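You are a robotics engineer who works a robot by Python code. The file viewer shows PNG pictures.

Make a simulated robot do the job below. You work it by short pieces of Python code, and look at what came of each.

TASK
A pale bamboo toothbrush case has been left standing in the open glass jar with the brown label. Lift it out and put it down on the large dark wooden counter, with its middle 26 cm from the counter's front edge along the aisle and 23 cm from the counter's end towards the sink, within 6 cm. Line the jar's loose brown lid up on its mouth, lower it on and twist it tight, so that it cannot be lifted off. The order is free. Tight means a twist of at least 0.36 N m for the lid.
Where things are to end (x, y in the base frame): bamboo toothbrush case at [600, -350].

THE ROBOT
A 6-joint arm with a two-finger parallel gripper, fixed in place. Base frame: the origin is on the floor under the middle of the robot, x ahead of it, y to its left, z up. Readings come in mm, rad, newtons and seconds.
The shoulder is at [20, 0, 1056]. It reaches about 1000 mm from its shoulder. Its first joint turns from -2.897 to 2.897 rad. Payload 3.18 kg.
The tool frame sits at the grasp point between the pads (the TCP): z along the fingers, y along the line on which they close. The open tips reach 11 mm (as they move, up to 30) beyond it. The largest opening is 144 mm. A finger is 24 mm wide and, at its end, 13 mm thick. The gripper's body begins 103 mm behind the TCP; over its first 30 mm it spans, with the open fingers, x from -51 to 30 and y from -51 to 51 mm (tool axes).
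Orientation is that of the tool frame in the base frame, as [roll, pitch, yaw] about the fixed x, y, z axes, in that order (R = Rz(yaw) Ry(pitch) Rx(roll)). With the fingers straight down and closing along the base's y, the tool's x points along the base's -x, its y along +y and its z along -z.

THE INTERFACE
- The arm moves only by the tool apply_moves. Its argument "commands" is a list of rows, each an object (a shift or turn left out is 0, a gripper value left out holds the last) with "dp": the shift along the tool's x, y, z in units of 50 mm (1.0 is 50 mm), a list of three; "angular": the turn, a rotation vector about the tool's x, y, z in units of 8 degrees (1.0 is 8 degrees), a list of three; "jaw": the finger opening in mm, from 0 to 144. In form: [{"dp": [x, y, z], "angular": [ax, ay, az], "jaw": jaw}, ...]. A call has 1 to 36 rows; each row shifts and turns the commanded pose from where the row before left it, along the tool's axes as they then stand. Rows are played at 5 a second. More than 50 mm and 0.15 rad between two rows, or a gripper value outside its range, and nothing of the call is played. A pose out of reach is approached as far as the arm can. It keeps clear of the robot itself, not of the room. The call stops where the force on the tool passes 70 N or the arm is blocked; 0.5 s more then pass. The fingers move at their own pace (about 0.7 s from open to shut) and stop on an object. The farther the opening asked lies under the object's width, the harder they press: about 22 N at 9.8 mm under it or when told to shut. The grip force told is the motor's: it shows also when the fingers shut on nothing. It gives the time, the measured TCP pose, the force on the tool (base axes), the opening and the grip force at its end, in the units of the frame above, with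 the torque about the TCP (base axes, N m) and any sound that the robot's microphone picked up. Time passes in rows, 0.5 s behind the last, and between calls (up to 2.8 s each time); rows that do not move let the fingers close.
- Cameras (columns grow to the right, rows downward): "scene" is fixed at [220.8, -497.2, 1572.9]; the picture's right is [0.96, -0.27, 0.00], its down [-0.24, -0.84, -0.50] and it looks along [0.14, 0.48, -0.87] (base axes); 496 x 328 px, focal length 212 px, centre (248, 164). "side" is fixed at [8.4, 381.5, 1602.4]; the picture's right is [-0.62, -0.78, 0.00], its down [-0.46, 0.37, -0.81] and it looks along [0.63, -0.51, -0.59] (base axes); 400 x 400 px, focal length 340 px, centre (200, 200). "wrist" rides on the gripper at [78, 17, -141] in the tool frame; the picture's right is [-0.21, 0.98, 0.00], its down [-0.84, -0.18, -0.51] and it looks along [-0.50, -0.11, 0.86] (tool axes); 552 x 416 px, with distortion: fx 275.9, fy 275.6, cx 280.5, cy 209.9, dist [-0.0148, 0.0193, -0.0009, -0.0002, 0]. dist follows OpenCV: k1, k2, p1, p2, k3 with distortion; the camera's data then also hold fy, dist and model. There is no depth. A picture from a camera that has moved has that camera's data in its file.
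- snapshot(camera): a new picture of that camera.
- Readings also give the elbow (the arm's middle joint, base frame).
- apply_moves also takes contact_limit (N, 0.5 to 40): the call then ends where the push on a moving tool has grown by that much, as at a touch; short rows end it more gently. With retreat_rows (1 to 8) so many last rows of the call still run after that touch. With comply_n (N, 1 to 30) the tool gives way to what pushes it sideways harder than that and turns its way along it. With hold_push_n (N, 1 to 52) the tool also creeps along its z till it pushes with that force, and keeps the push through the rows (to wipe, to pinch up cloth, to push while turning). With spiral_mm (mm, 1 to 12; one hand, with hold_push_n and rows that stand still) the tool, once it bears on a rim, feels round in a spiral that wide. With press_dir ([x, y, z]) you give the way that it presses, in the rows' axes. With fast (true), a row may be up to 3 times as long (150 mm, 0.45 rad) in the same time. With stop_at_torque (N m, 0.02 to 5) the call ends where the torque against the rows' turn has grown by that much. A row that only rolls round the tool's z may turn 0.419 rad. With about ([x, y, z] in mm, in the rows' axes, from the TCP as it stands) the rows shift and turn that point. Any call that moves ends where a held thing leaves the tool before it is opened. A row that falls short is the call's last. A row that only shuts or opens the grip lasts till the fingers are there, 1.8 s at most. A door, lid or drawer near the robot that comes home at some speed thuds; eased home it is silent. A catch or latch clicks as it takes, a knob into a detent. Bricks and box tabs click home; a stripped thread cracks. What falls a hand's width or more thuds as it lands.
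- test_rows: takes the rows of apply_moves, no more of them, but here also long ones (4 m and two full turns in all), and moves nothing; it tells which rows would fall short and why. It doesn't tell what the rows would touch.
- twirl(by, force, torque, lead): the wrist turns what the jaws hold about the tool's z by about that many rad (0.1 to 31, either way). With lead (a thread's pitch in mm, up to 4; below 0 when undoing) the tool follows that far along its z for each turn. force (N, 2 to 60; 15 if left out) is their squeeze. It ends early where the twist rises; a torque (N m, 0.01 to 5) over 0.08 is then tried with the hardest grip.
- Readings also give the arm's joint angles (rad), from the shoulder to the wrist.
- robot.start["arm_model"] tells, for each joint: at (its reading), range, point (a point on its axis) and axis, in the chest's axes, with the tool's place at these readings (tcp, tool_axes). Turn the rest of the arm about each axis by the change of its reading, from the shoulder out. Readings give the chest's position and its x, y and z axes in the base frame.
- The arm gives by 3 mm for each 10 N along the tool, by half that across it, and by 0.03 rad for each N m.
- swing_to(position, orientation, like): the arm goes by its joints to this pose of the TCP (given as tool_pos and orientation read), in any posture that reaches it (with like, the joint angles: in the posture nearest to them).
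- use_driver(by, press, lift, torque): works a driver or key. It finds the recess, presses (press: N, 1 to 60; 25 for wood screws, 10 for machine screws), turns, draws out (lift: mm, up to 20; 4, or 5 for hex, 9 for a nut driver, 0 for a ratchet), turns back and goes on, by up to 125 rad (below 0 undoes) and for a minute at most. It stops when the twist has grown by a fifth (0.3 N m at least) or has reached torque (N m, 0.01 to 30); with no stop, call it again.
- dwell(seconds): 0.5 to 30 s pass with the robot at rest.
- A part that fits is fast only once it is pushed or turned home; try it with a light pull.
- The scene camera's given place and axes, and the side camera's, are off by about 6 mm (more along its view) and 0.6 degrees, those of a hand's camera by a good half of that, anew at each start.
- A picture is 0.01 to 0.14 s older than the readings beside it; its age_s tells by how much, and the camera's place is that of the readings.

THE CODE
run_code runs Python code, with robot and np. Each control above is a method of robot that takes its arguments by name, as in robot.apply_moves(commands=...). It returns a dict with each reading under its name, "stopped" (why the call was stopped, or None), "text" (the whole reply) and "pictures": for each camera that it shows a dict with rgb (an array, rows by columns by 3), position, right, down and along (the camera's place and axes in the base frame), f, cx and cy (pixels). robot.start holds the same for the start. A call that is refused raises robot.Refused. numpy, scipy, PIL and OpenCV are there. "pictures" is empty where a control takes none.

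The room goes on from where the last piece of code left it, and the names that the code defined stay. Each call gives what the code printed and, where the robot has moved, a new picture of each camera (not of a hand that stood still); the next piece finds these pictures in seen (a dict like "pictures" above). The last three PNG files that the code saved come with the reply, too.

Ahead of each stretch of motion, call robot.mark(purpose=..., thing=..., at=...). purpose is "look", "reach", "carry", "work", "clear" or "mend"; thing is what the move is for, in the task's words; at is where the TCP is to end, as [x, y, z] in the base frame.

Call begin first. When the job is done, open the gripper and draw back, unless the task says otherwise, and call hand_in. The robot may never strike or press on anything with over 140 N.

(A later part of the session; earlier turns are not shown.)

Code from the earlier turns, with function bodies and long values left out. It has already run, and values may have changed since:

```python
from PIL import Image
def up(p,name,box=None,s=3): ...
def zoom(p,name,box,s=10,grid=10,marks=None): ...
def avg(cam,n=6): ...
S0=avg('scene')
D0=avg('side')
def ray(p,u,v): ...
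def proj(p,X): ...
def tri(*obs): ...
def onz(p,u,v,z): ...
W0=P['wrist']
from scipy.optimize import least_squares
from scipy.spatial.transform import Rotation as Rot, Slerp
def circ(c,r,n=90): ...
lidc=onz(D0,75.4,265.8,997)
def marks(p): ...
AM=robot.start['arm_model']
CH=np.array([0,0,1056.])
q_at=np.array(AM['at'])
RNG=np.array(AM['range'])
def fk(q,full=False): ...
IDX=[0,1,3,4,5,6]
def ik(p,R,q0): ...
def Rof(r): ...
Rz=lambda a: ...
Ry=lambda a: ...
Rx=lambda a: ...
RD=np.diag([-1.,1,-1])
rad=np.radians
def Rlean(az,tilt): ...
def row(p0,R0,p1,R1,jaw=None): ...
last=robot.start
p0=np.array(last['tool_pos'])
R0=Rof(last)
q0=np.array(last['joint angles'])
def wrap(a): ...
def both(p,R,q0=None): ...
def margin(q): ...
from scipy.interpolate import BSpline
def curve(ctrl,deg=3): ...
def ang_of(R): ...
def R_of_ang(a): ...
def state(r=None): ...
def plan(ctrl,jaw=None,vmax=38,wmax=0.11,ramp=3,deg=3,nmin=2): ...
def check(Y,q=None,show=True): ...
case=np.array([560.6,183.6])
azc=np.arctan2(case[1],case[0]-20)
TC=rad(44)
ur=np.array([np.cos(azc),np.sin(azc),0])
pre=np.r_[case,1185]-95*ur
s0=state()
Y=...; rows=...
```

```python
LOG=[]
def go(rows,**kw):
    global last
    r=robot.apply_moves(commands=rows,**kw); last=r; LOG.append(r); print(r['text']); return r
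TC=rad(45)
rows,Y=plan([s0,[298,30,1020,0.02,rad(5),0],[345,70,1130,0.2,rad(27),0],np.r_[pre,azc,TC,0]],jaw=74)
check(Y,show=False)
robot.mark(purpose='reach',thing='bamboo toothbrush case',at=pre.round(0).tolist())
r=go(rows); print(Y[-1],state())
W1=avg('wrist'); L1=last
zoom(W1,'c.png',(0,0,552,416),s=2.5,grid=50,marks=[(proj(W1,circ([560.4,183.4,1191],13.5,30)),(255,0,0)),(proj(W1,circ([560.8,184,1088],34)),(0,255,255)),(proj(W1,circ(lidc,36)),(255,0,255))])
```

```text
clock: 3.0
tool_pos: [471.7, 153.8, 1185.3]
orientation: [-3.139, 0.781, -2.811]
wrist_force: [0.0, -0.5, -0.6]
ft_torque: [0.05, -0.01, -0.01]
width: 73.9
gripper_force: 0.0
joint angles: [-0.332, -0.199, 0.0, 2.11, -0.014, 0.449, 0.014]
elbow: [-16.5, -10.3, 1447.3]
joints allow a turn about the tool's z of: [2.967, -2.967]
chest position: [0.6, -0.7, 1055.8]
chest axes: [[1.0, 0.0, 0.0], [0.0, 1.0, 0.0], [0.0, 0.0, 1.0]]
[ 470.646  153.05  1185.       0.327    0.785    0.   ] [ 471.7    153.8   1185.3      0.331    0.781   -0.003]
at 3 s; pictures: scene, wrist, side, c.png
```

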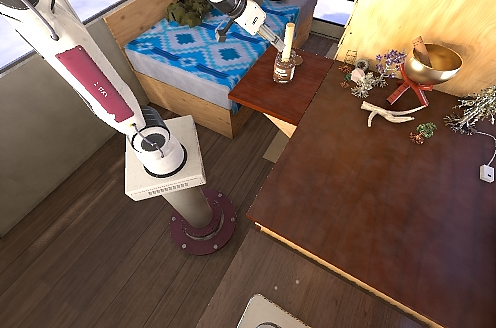

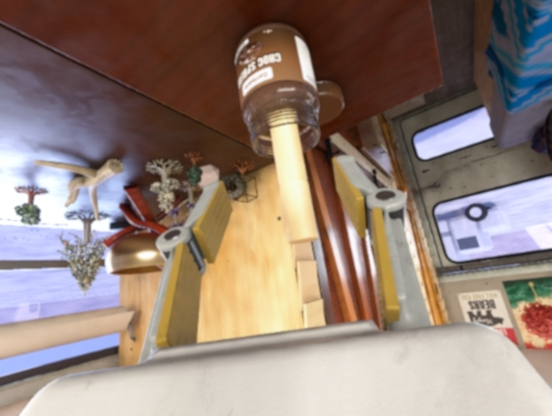

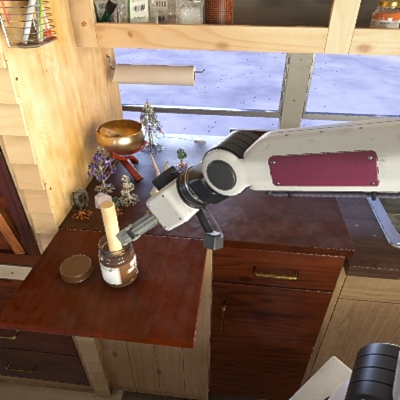

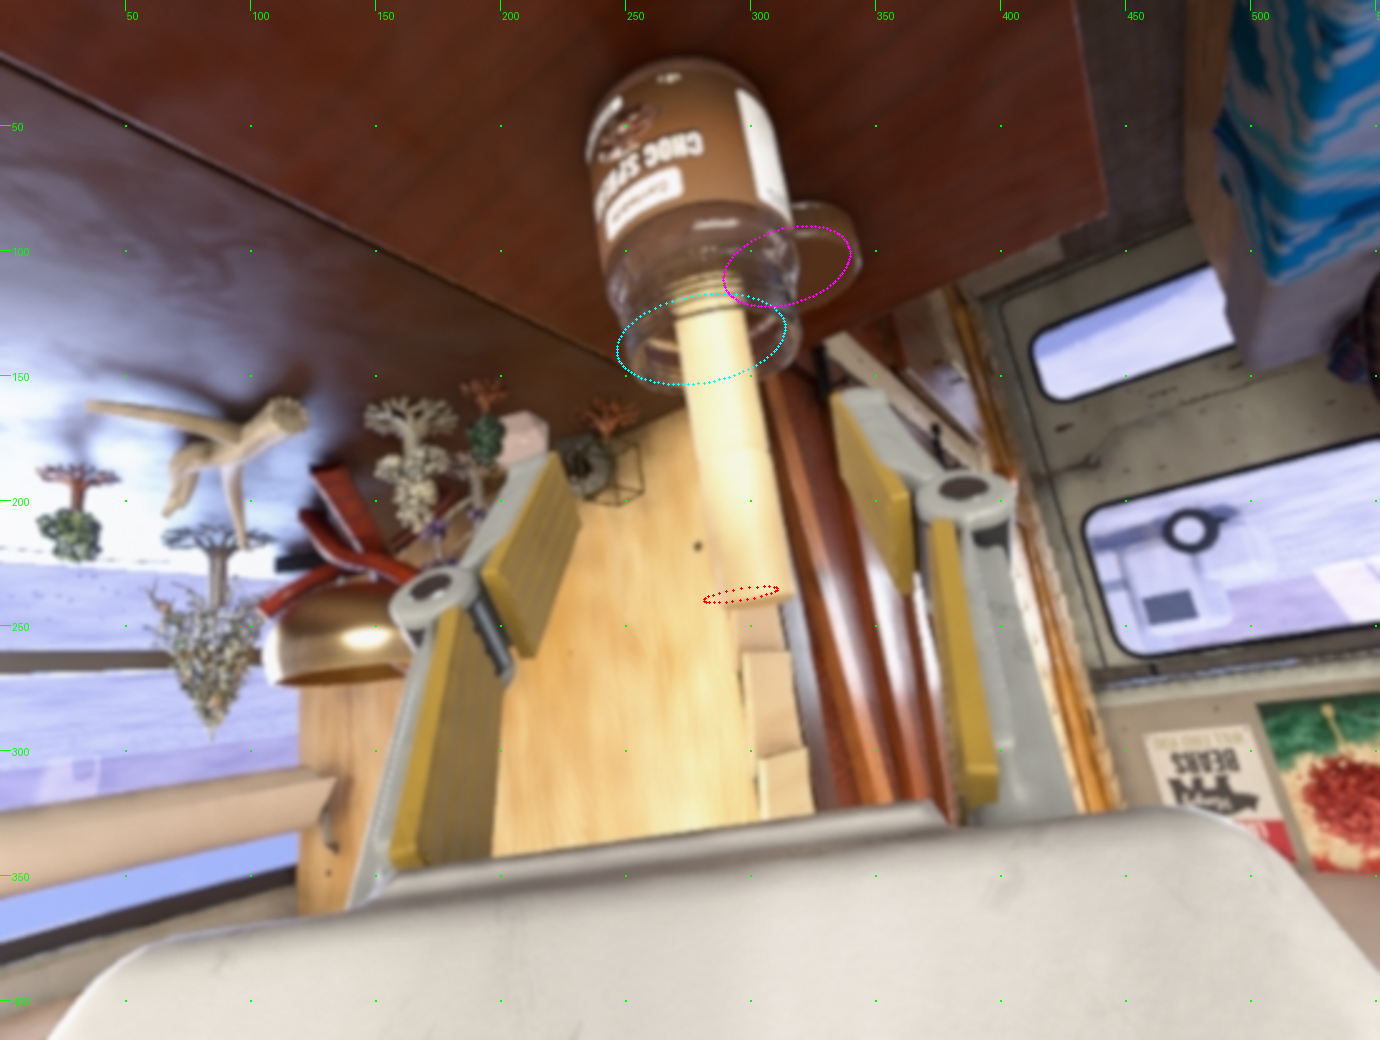

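```python
def toolcam(p,r):
    R=Rof(r); q=dict(p); q['position']=R.T@(p['position']-np.array(r['tool_pos']))
    for k in('right','down','along'): q[k]=R.T@p[k]
    return q
T1=toolcam(W1,L1); T0=toolcam(W0,robot.start)
for T in (T0,T1): print({k:T[k] for k in('position','right','down','along')})
zoom(W1,'a.png',(150,140,410,290),s=6)
zoom(W0,'b1.png',(90,190,200,310),s=6);zoom(W0,'b2.png',(380,140,490,260),s=6)
def hcat(fs,name):
    ims=[Image.open(f) for f in fs]; o=Image.new('RGB',(sum(i.width for i in ims),max(i.height for i in ims)));x=0
    for i in ims:o.paste(i,(x,0));x+=i.width
    import os
    for f in fs: os.remove(f)
    o.save(name)
hcat(['b1.png','b2.png'],'b.png')
zoom(W1,'c.png',(220,10,360,180),s=7)
```

```text
{'position': array([  77.11 ,   16.478, -140.574]), 'right': array([-0.208,  0.978,  0.002]), 'down': array([-0.843, -0.178, -0.508]), 'along': array([-0.496, -0.107,  0.862])}
{'position': array([  78.728,   16.976, -140.741]), 'right': array([-0.209,  0.978,  0.002]), 'down': array([-0.842, -0.179, -0.509]), 'along': array([-0.497, -0.109,  0.861])}
at 3 s; pictures: a.png, b.png, c.png
```

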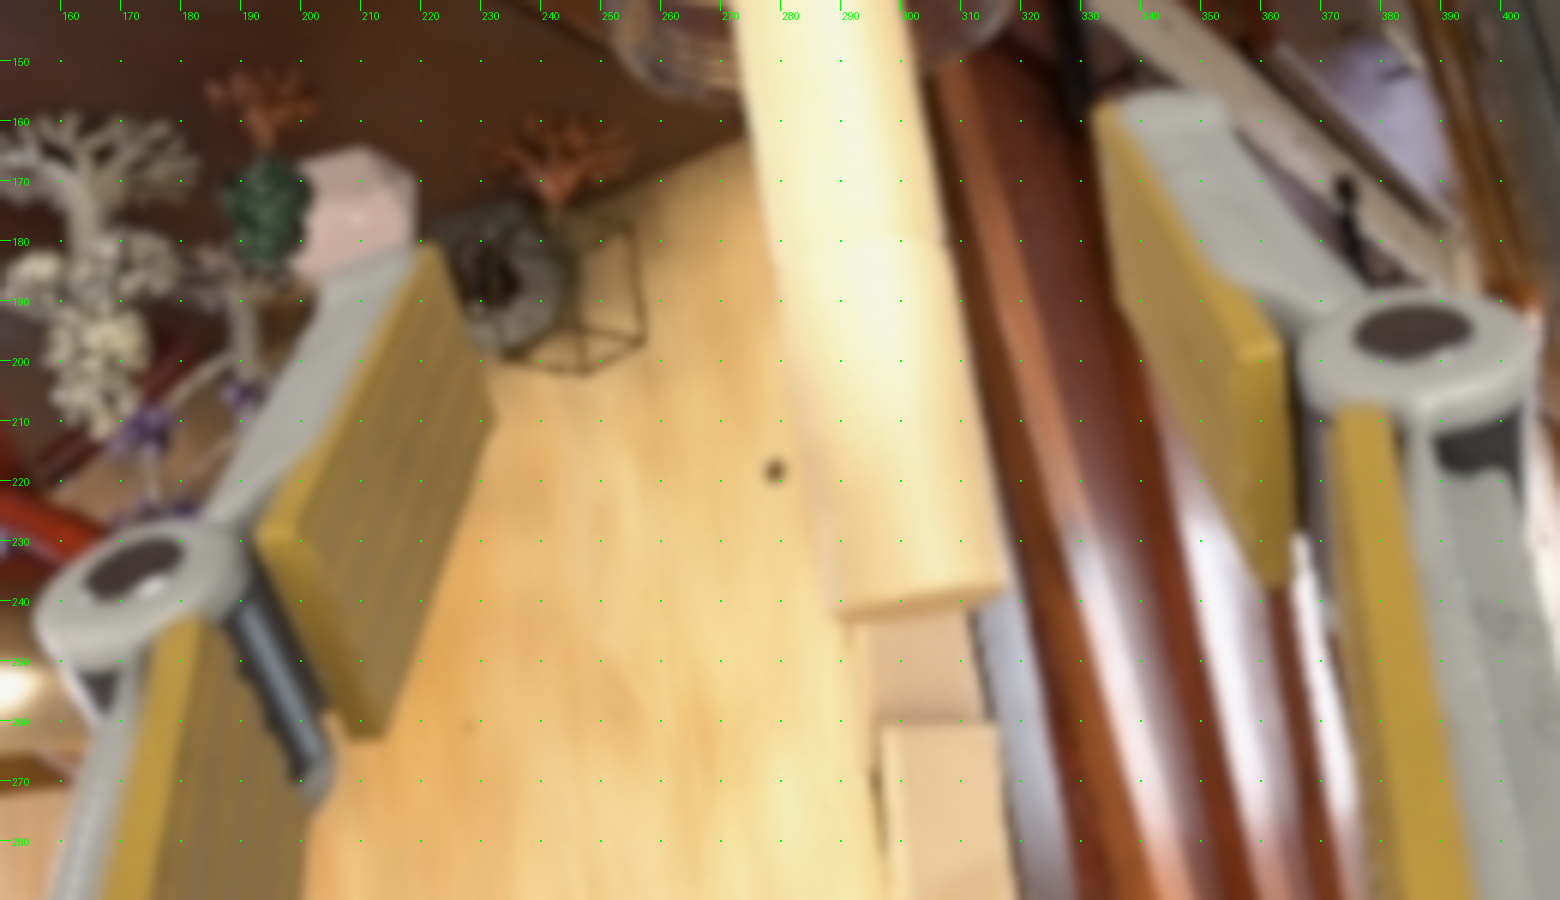

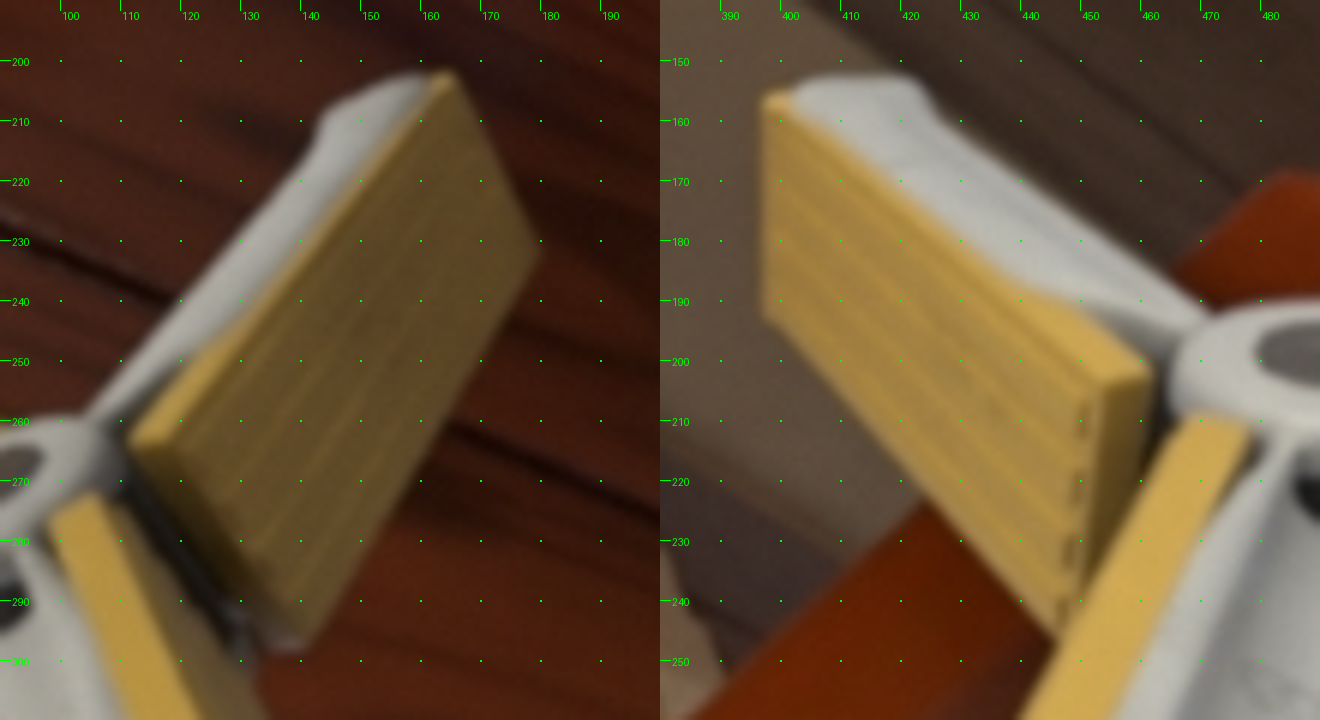

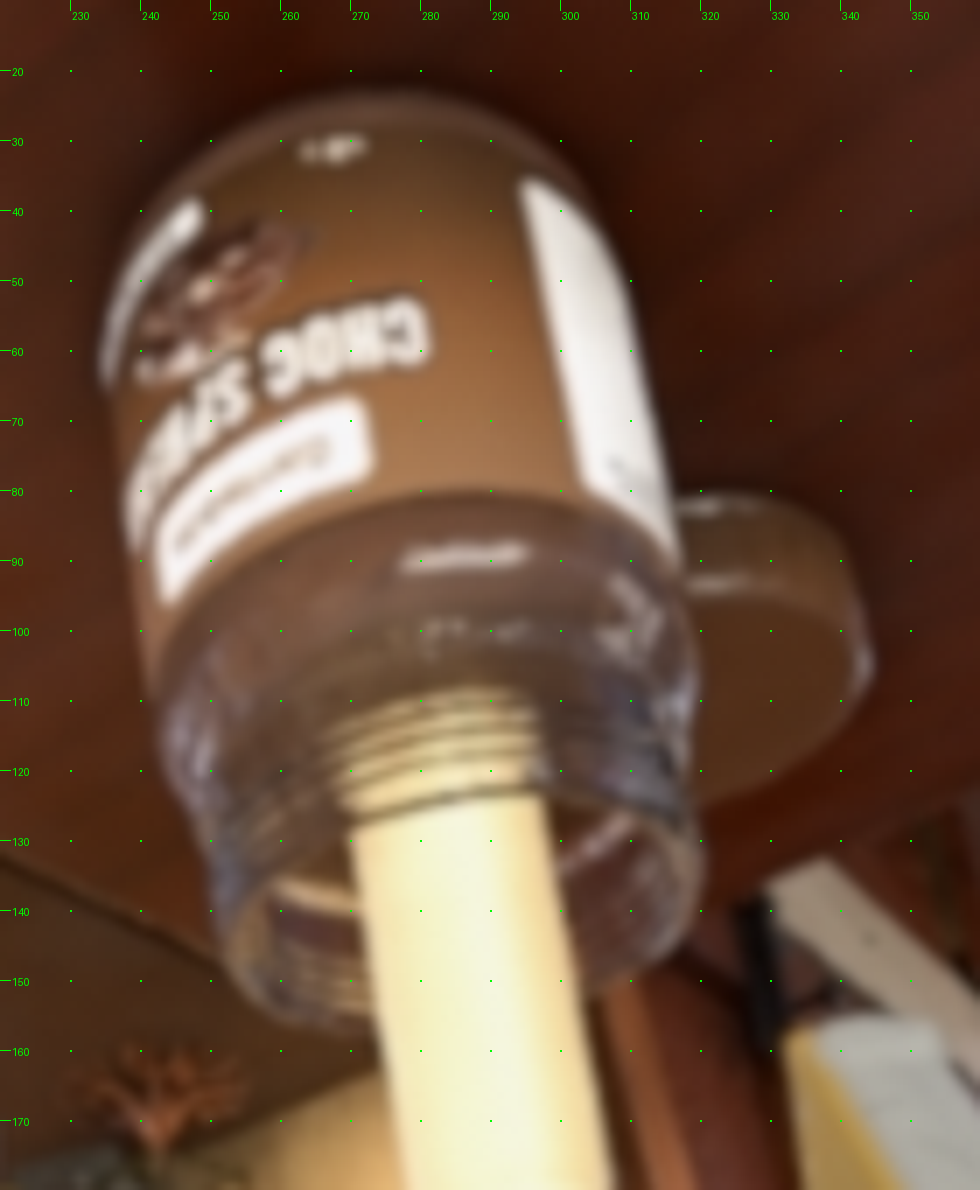

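```python
CP=np.array([78,16.8,-140.7]); CR=np.stack([(T0[k]+T1[k])/2 for k in('right','down','along')],1); CR=Rot.from_matrix(CR).as_matrix()
INTR={k:W0[k] for k in('f','fy','cx','cy','dist')}
def camT(x):
    R=Rot.from_rotvec(x[3:6]).as_matrix()@CR
    return dict(INTR,position=CP+x[:3],right=R[:,0],down=R[:,1],along=R[:,2])
pads=[(1,-1,1,0,222.7,180.7),(1,-1,-1,0,232.5,210.5),(1,-1,1,1,198.8,229),(1,-1,-1,1,213.5,262.7),(1,1,1,0,332,157.2),(1,1,-1,0,336.2,190),(1,1,1,1,356.3,199.3),(1,1,-1,1,359.5,238.5),
(0,-1,1,0,165.5,201.7),(0,-1,-1,0,180,232),(0,-1,1,1,118,263),(0,-1,-1,1,141,296),(0,1,1,0,396.7,155.8),(0,1,-1,0,397.2,192.5),(0,1,1,1,453,204.3)]
def padres(x):
    c=camT(x); hw,L,t0,t1=x[6:10]; o=[]
    for k,sy,sx,b,u,v in pads:
        X=[sx*hw,sy*(143.8,73.9)[k]/2,(t0,t1)[k]-b*L]; o+=list((proj(c,X)[0]-[u,v])/0.7)
    return np.r_[o,x[:3]/3,x[3:6]/0.006]
s=least_squares(padres,np.r_[np.zeros(6),11,40,11,26]); xc=s.x
print(xc,np.sqrt(np.diag(np.linalg.inv(s.jac.T@s.jac)))); print(s.fun.round(1))
def fix(p,x=None):
    x=xc if x is None else x
    Rc=np.stack([p['right'],p['down'],p['along']],1); Rt=Rc@CR.T; pt=p['position']-Rt@CP
    c=camT(x); q=dict(p); q['position']=pt+Rt@c['position']
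    for k in('right','down','along'): q[k]=Rt@c[k]
    q['pt']=pt;q['Rt']=Rt
    return q
F1=fix(W1); print(F1['pt'],ang_of(F1['Rt']))
print(tri((F1,302.6,239.6),(D0,106.9,204.5)),tri((F1,302.6,239.6),(S0,290.6,24.8)),tri((F1,302.6,239.6),(S0,290.6,24.8),(D0,106.9,204.5)))
print(tri((F1,286,138),(D0,114.3,242.2),(S0,286,54.0)))
for uv in((302.6,239.6),(292.7,179),(286,138)):
    o,d=ray(F1,*uv); t=((np.r_[case,0]-o)@ur)/(d@ur); print(o+t*d)
```

```text
[-2.081 -0.755 -0.    -0.007  0.013 -0.001 11.339 57.899 12.518 28.792] [0.501 0.575 3.    0.003 0.004 0.002 0.123 0.435 3.057 3.078]
[-0.4 -0.3 -0.2 -1.6  2.9 -0.6  3.4  1.6  1.4  1.7  0.9 -0.4 -3.2  1.8 -2.8  2.1 -1.2 -0.2 -2.  -1.7 -0.4 -1.1 -0.3  2.   1.9 -0.1  1.2 -2.9 -0.5
 -1.3 -0.7 -0.3 -0.  -1.1  2.2 -0.2]
[ 471.195  153.679 1184.919] [np.float64(0.32980948100110147), np.float64(0.7817584935937847), np.float64(-0.0025856516976709987)]
(array([ 552.9,  186.5, 1193.6]), [1.5, 1.5]) (array([ 564.2,  190.2, 1189.5]), [1.2, 1.2]) (array([ 559.8,  186. , 1191.1]), [3.5, 2.3, 2.6])
(array([ 560.4,  186.6, 1087.3]), [3.8, 3.1, 2.8])
[ 558.684  189.24  1191.518]
[ 558.548  189.642 1132.203]
[ 558.441  189.956 1087.474]
at 3 s; pictures: none, as the robot has not moved
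```

```python
case=np.array([559.0,189.3])
g=np.r_[case,1160]
rows,Y=plan([state(),np.r_[g,azc,TC,0]],jaw=56,vmax=28,ramp=2)
robot.mark(purpose='reach',thing='bamboo toothbrush case',at=g.round(0).tolist())
r=go(rows); print(len(rows),Y[-1],state())
W2=avg('wrist'); L2=last; F2=fix(W2)
zoom(W2,'c.png',(150,0,420,330),s=4,grid=10,marks=[(proj(F2,circ([*case,1191.5],13.5,30)),(255,0,0)),(proj(F2,circ([*case,1132],13.5,30)),(255,0,0)),(proj(F2,circ([*case,1087.5],34)),(0,255,255)),(proj(F2,circ(lidc,36)),(255,0,255))])
```

```text
clock: 4.6
tool_pos: [559.6, 189.1, 1160.2]
orientation: [-3.14, 0.79, -2.814]
wrist_force: [-0.1, 0.7, -0.4]
ft_torque: [0.0, 0.01, 0.0]
width: 56.0
gripper_force: 0.1
joint angles: [-0.342, 0.051, 0.0, 1.932, -0.035, 0.368, 0.042]
elbow: [75.2, 19.6, 1445.8]
joints allow a turn about the tool's z of: [2.967, -2.967]
chest position: [0.6, -0.7, 1055.8]
chest axes: [[1.0, 0.0, 0.0], [0.0, 1.0, 0.0], [0.0, 0.0, 1.0]]
6 [ 559.     189.3   1160.       0.327    0.785    0.   ] [ 559.6    189.1   1160.2      0.328    0.79    -0.002]
at 5 s; pictures: scene, wrist, side, c.png
```

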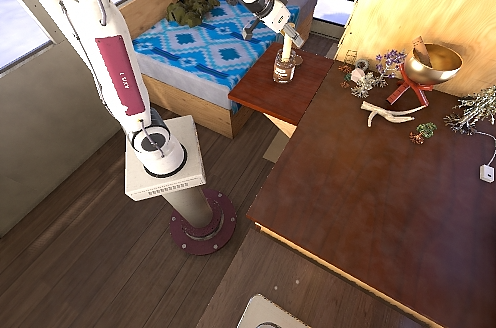

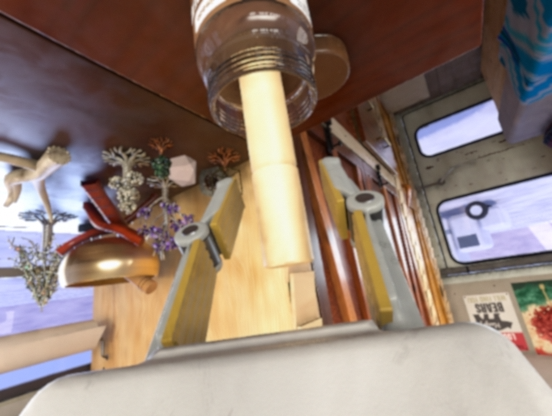

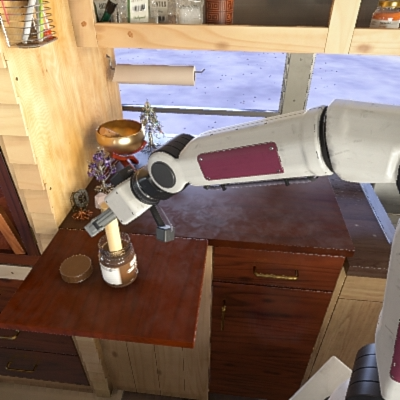

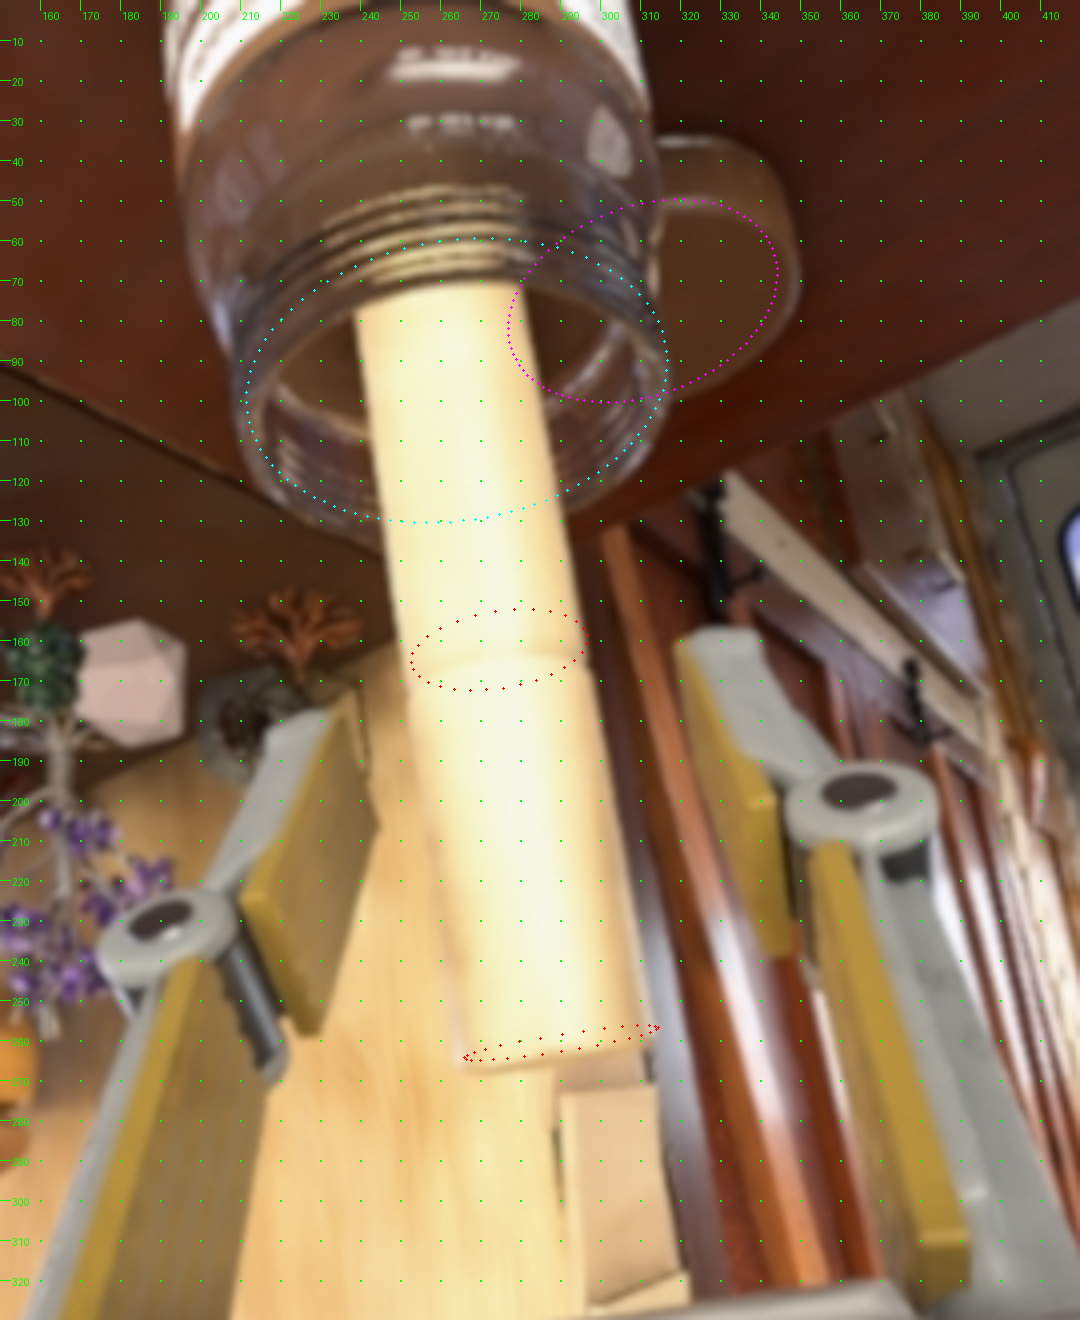

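```python
robot.mark(purpose='reach',thing='bamboo toothbrush case',at=g.round(0).tolist())
r=go([{'jaw':12}])
W2b=avg('wrist')
if 20<r['width']<32:
    s=state(); e=s.copy(); e[2]+=132
    rows,Y=plan([s,e],vmax=28,ramp=2)
    robot.mark(purpose='carry',thing='bamboo toothbrush case',at=e[:3].round(0).tolist())
    r=go(rows)
    W3=avg('wrist'); L3=last; F3=fix(W3)
    zoom(W3,'c.png',(150,0,420,330),s=4,grid=10)
    D3=avg('side'); zoom(D3,'b.png',(50,110,200,300),s=6)
```

```text
clock: 5.4
tool_pos: [559.7, 188.9, 1160.2]
orientation: [-3.14, 0.79, -2.814]
wrist_force: [-0.5, 0.6, 0.1]
mean force: [0.08, 0.41, 0.27]
ft_torque: [0.04, 0.0, 0.0]
width: 26.0
gripper_force: 22.1
joint angles: [-0.342, 0.051, 0.0, 1.934, -0.035, 0.367, 0.042]
elbow: [75.2, 19.6, 1445.8]
joints allow a turn about the tool's z of: [2.967, -2.967]
chest position: [0.6, -0.7, 1055.8]
chest axes: [[1.0, 0.0, 0.0], [0.0, 1.0, 0.0], [0.0, 0.0, 1.0]]
clock: 7.4
tool_pos: [558.3, 189.2, 1290.7]
orientation: [-3.14, 0.79, -2.814]
wrist_force: [-0.9, 0.7, 0.1]
ft_torque: [0.01, -0.02, -0.01]
width: 26.0
gripper_force: 21.7
joint angles: [-0.342, 0.014, 0.0, 1.583, -0.017, 0.754, 0.023]
elbow: [59.5, 16.9, 1451.3]
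joints allow a turn about the tool's z of: [2.967, -2.967]
chest position: [0.6, -0.7, 1055.8]
chest axes: [[1.0, 0.0, 0.0], [0.0, 1.0, 0.0], [0.0, 0.0, 1.0]]
at 7 s; pictures: scene, wrist, side, c.png, b.png
```

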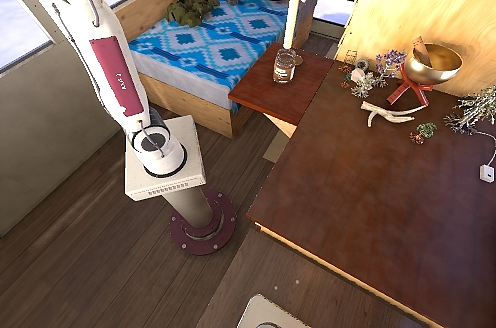

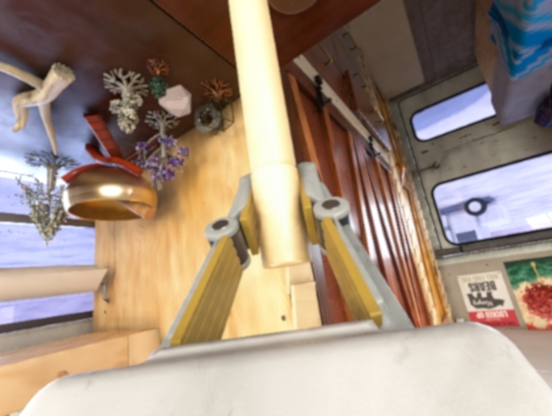

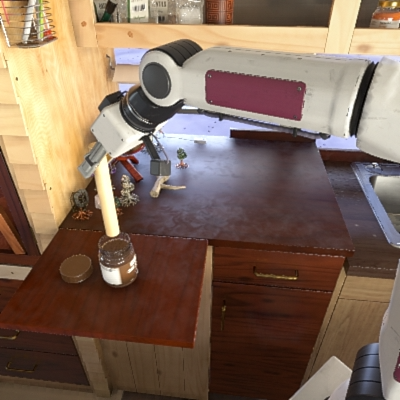

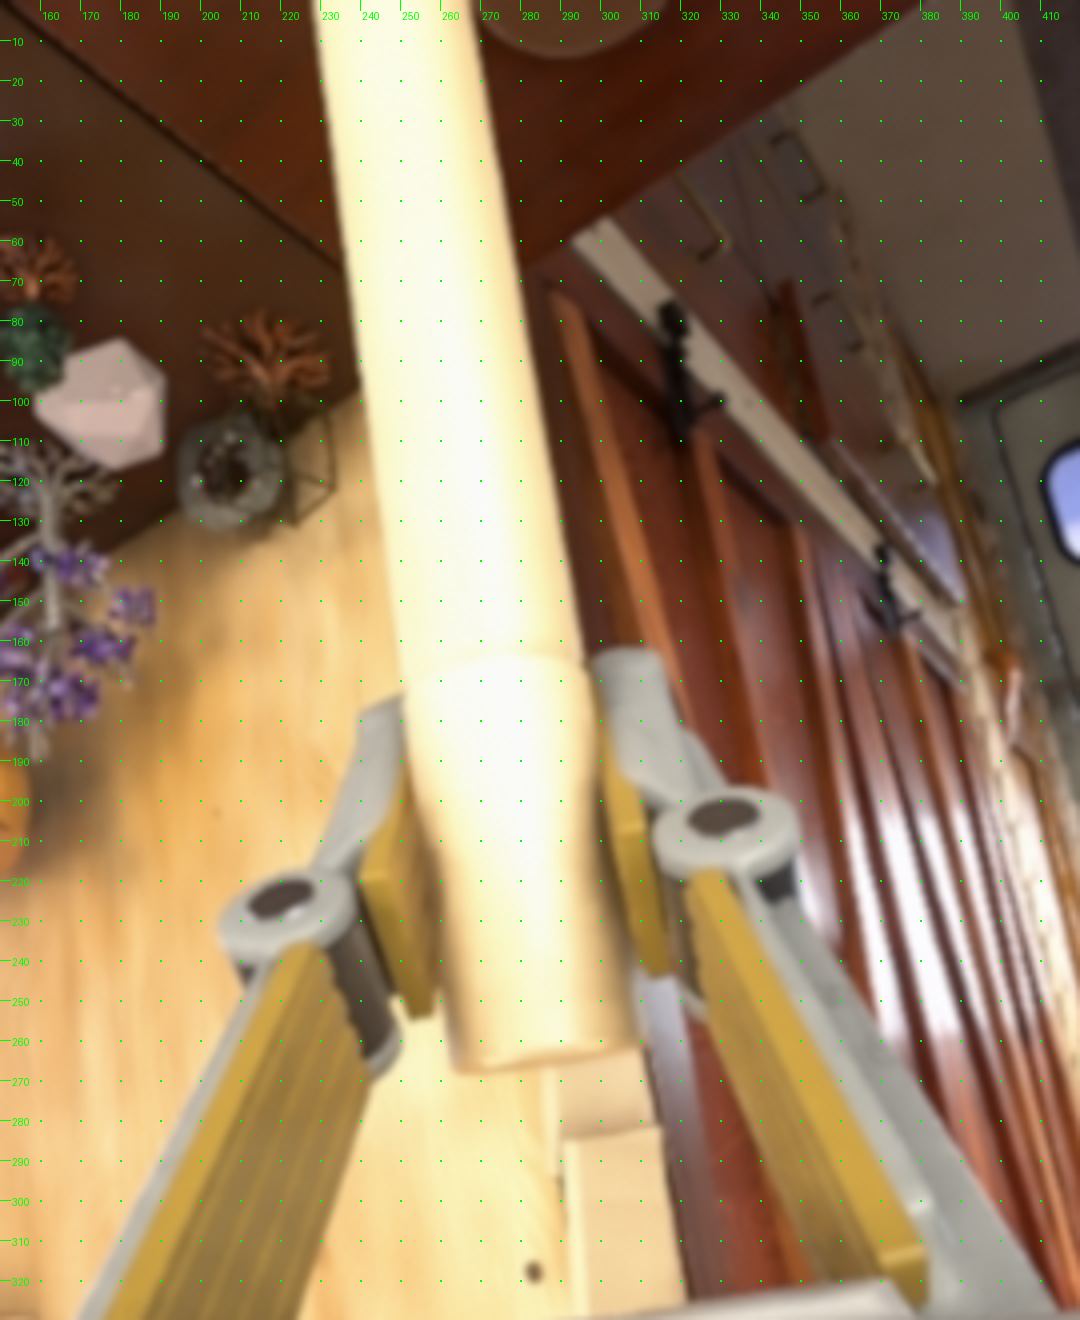

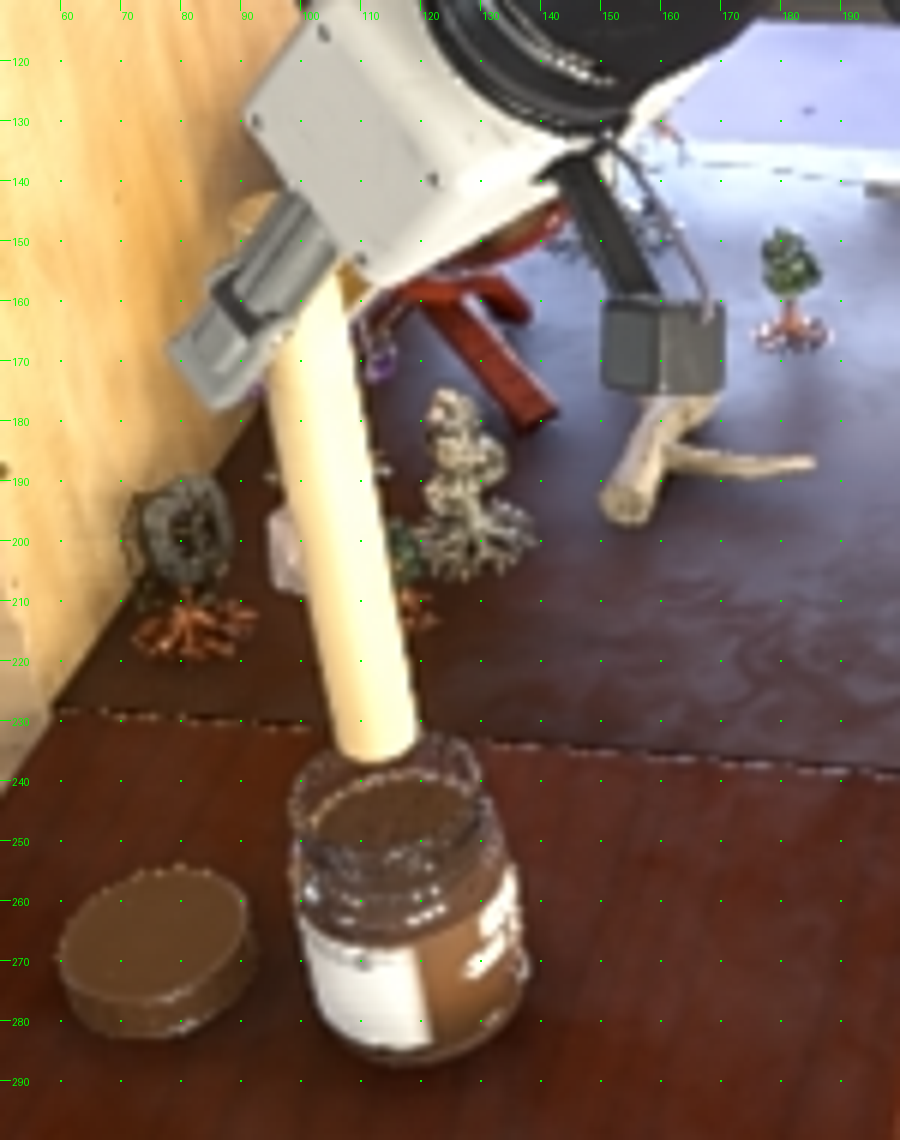

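```python
o,d=ray(D3,112.4,232.7); t=((np.r_[case,0]-o)[:2]@d[:2])/(d[:2]@d[:2]); print('foot',o+t*d)
s=state(); tgt=np.array([601,-350.]); azt=np.arctan2(tgt[1],tgt[0]-20)
e=np.r_[tgt,1173,azt,s[4],s[5]]
rows,Y=plan([s,np.r_[575,40,1292,0.07,s[4],s[5]],np.r_[598,-300,1255,azt+0.06,s[4],s[5]],np.r_[tgt,1210,azt,s[4],s[5]],e],vmax=42,ramp=3)
check(Y); t=robot.test_rows(commands=rows); print(t['text'])
if 'every row is in reach' in t['text']:
    robot.mark(purpose='carry',thing='bamboo toothbrush case',at=e[:3].round(0).tolist())
    r=go(rows); print(state())
    W4=avg('wrist'); L4=last; F4=fix(W4); S4=avg('scene'); D4=avg('side')
    zoom(S4,'a.png',(320,130,470,250),s=7); zoom(D4,'b.png',(190,110,310,230),s=8)
```

```text
foot [ 557.265  184.468 1116.184]
[ 558.  189. 1291.] [18.8 45.3 -0.1] [-0.34  0.02  1.58 -0.02  0.75  0.03] m 0.21 
[ 559.  181. 1291.] [18.  45.3 -0.1] [-0.33  0.01  1.59 -0.02  0.75  0.03] m 0.21 
[ 562.  159. 1291.] [15.8 45.3 -0.1] [-0.29 -0.    1.6  -0.02  0.75  0.03] m 0.21 
[ 565.  124. 1290.] [12.4 45.3 -0.1] [-0.23 -0.01  1.62 -0.02  0.75  0.02] m 0.21 
[ 569.   84. 1289.] [ 8.5 45.3 -0.1] [-0.15 -0.02  1.63 -0.01  0.74  0.01] m 0.22 
[ 573.   43. 1286.] [ 4.6 45.3 -0.1] [-0.08 -0.03  1.64 -0.    0.74 -0.  ] m 0.22 
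[ 576.    2. 1284.] [ 0.7 45.3 -0.1] [-0.   -0.02  1.65  0.01  0.73 -0.02] m 0.23 
[ 579.  -38. 1280.] [-3.1 45.3 -0.1] [ 0.07 -0.01  1.64  0.02  0.72 -0.03] m 0.24 
[ 583.  -79. 1276.] [-6.9 45.3 -0.1] [ 0.15  0.01  1.64  0.03  0.71 -0.04] m 0.25 
[ 586. -119. 1271.] [-10.7  45.3  -0.1] [ 0.22  0.03  1.62  0.03  0.7  -0.05] m 0.26 
[ 588. -159. 1265.] [-14.4  45.3  -0.1] [ 0.28  0.06  1.6   0.03  0.69 -0.05] m 0.27 
[ 591. -199. 1258.] [-18.   45.3  -0.1] [ 0.34  0.1   1.58  0.03  0.67 -0.05] m 0.29 
[ 594. -239. 1250.] [-21.6  45.3  -0.1] [ 0.4   0.14  1.55  0.03  0.66 -0.04] m 0.30 
[ 596. -279. 1240.] [-25.1  45.3  -0.1] [ 0.45  0.19  1.51  0.02  0.65 -0.02] m 0.31 
[ 599. -316. 1225.] [-28.4  45.3  -0.1] [ 0.5   0.24  1.49  0.01  0.62 -0.01] m 0.34 
[ 601. -343. 1202.] [-30.5  45.3  -0.1] [ 0.53  0.29  1.5  -0.    0.57  0.  ] m 0.39 
[ 601. -350. 1181.] [-31.   45.3  -0.1] [ 0.54  0.3   1.53 -0.    0.51  0.  ] m 0.45 
[ 601. -350. 1173.] [-31.1  45.3  -0.1] [ 0.54  0.31  1.55 -0.    0.49  0.  ] m 0.47 
every row is in reach
clock: 11.2
tool_pos: [601.2, -350.3, 1174.0]
orientation: [-3.134, 0.793, 2.601]
wrist_force: [-0.1, -0.3, -0.4]
ft_torque: [-0.01, -0.02, -0.02]
width: 26.0
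gripper_force: 21.8
joint angles: [0.541, 0.307, 0.0, 1.55, -0.014, 0.494, 0.014]
elbow: [152.5, -79.8, 1420.6]
joints allow a turn about the tool's z of: [2.967, -2.967]
chest position: [0.6, -0.7, 1055.8]
chest axes: [[1.0, 0.0, 0.0], [0.0, 1.0, 0.0], [0.0, 0.0, 1.0]]
[ 601.2   -350.3   1174.      -0.541    0.793   -0.008]
at 11 s; pictures: scene, wrist, side, a.png, b.png
```

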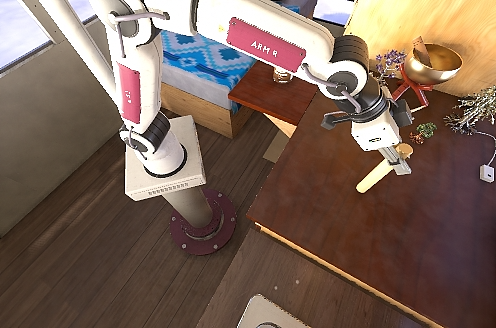

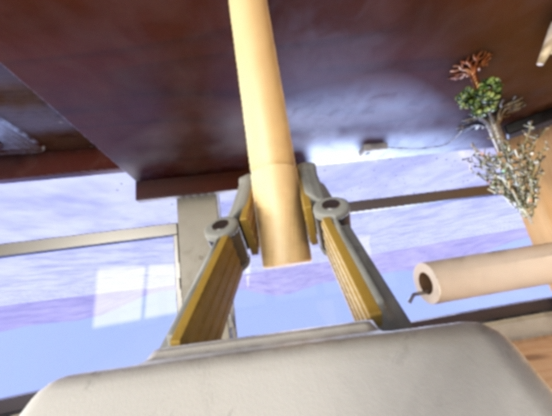

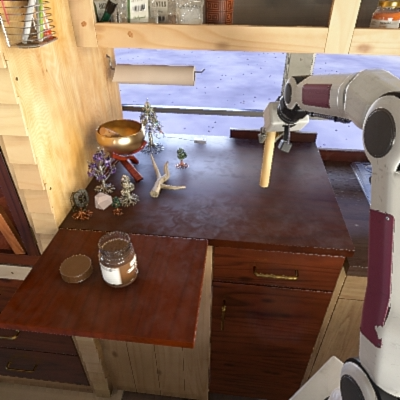

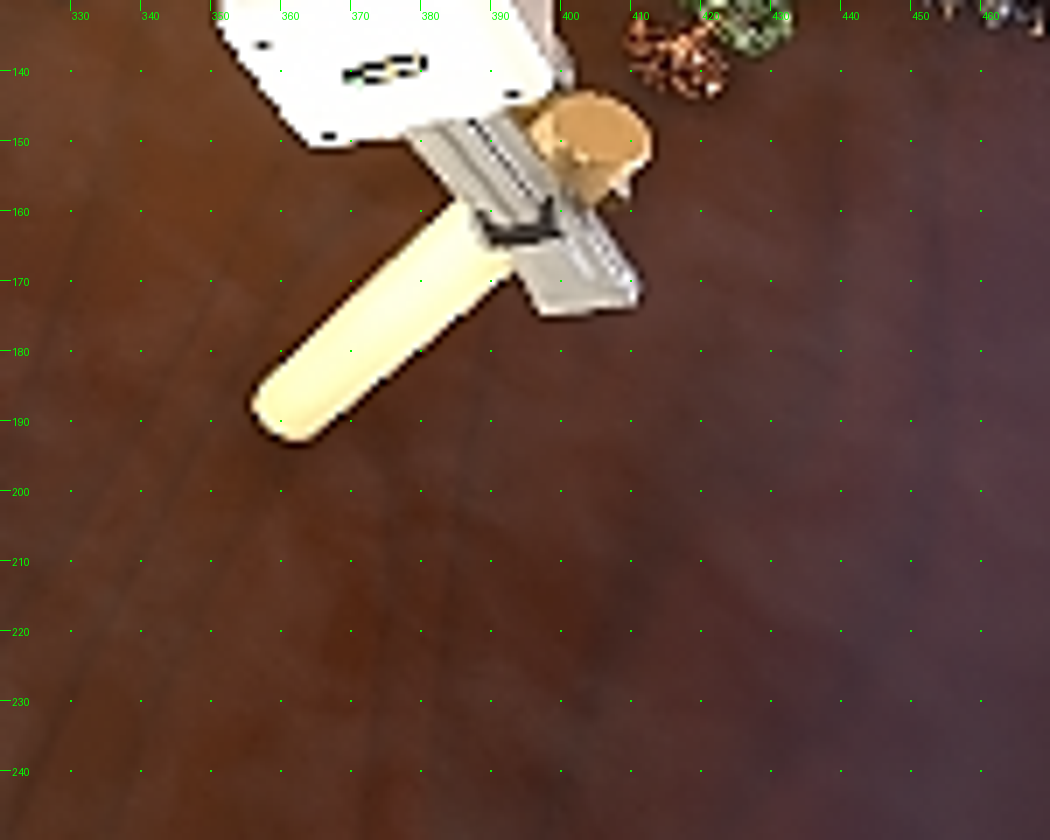

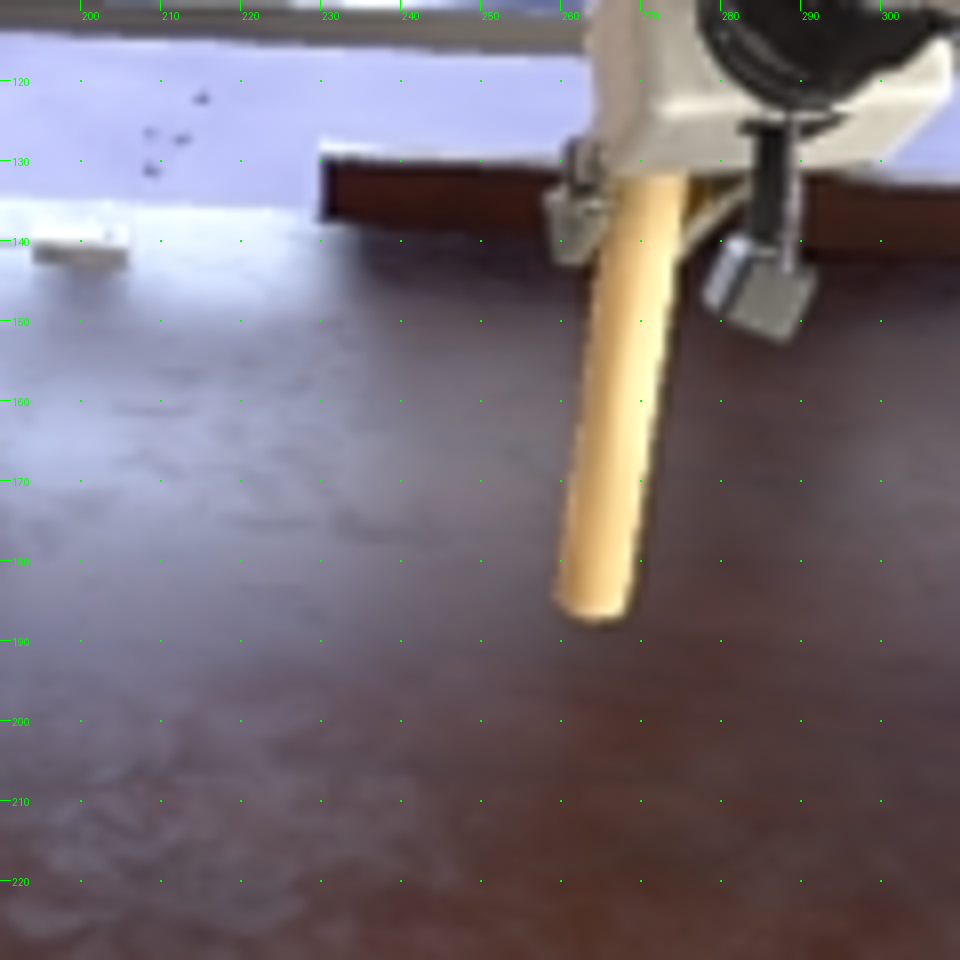

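```python
print('foot',tri((S4,362,187.7),(D4,264,184.8)),'top',onz(S4,404.5,149.3,1207),onz(S4,362,187.7,999))
def down_rows(steps,jaw=None,first=None):
    R=Rof(last); rows=[]
    for i,d in enumerate(steps):
        v=np.array([0,0,-d],float)
        if i==0 and first is not None: v[:2]+=first
        rr={'dp':(R.T@v/50).tolist()}
        if jaw is not None: rr['jaw']=jaw
        rows.append(rr)
    return rows
robot.mark(purpose='carry',thing='bamboo toothbrush case',at=[601,-350,1154])
r=go(down_rows([4,4,3]+[1.5]*12),contact_limit=2.0)
```

```text
foot (array([ 601.1, -352.8, 1001.8]), [5.7, 5.7]) top [ 598.904 -351.215 1207.   ] [ 609.744 -350.332  999.   ]
clock: 13.6
tool_pos: [600.9, -350.0, 1157.5]
orientation: [-3.134, 0.791, 2.601]
wrist_force: [0.3, 0.5, 0.1]
ft_torque: [-0.03, -0.04, 0.01]
width: 26.0
gripper_force: 21.8
joint angles: [0.541, 0.318, 0.0, 1.59, -0.016, 0.445, 0.017]
elbow: [156.9, -83.1, 1416.9]
joints allow a turn about the tool's z of: [2.967, -2.967]
chest position: [0.6, -0.7, 1055.8]
chest axes: [[1.0, 0.0, 0.0], [0.0, 1.0, 0.0], [0.0, 0.0, 1.0]]
stopped in row 9: the force on the tool changed by as much as was asked; the commanded pose now lies on the row's line, as far along as the tool got
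at 14 s; pictures: scene, wrist, side
```

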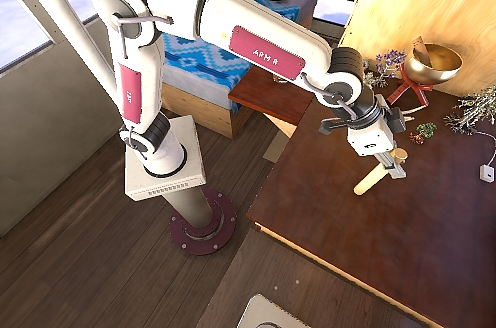

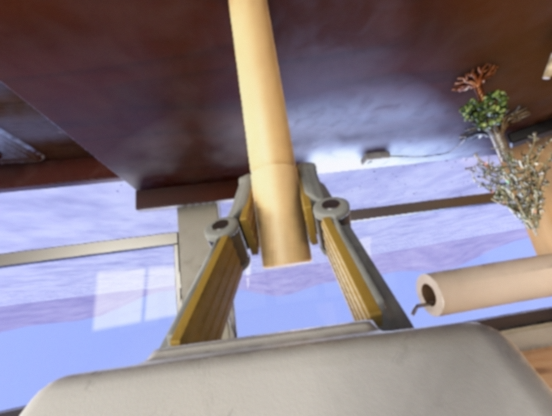

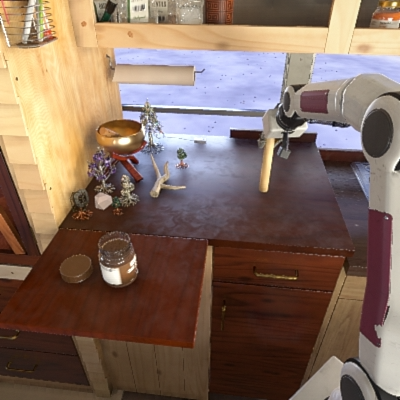

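```python
s=state(); ut=np.array([np.cos(azt),np.sin(azt),0])
e=s.copy(); e[:3]+=-72*ut+[0,0,12]; e[4]=rad(41)
robot.mark(purpose='clear',thing='bamboo toothbrush case',at=e[:3].round(0).tolist())
rows,Y=plan([s,e],jaw=92,vmax=25,ramp=2)
r=go([{'jaw':33},{'jaw':70}]+rows)
W5=avg('wrist'); L5=last; S5=avg('scene'); D5=avg('side')
zoom(S5,'a.png',(320,130,470,250),s=7)
```

```text
clock: 16.1
tool_pos: [538.9, -312.7, 1168.7]
orientation: [-3.14, 0.717, 2.595]
wrist_force: [0.1, 0.2, -0.3]
ft_torque: [0.0, -0.01, 0.01]
width: 92.0
gripper_force: 0.0
joint angles: [0.541, 0.159, 0.0, 1.733, -0.009, 0.532, 0.012]
elbow: [102.6, -53.1, 1438.0]
joints allow a turn about the tool's z of: [2.967, -2.967]
chest position: [0.6, -0.7, 1055.8]
chest axes: [[1.0, 0.0, 0.0], [0.0, 1.0, 0.0], [0.0, 0.0, 1.0]]
at 16 s; pictures: scene, wrist, side, a.png
```

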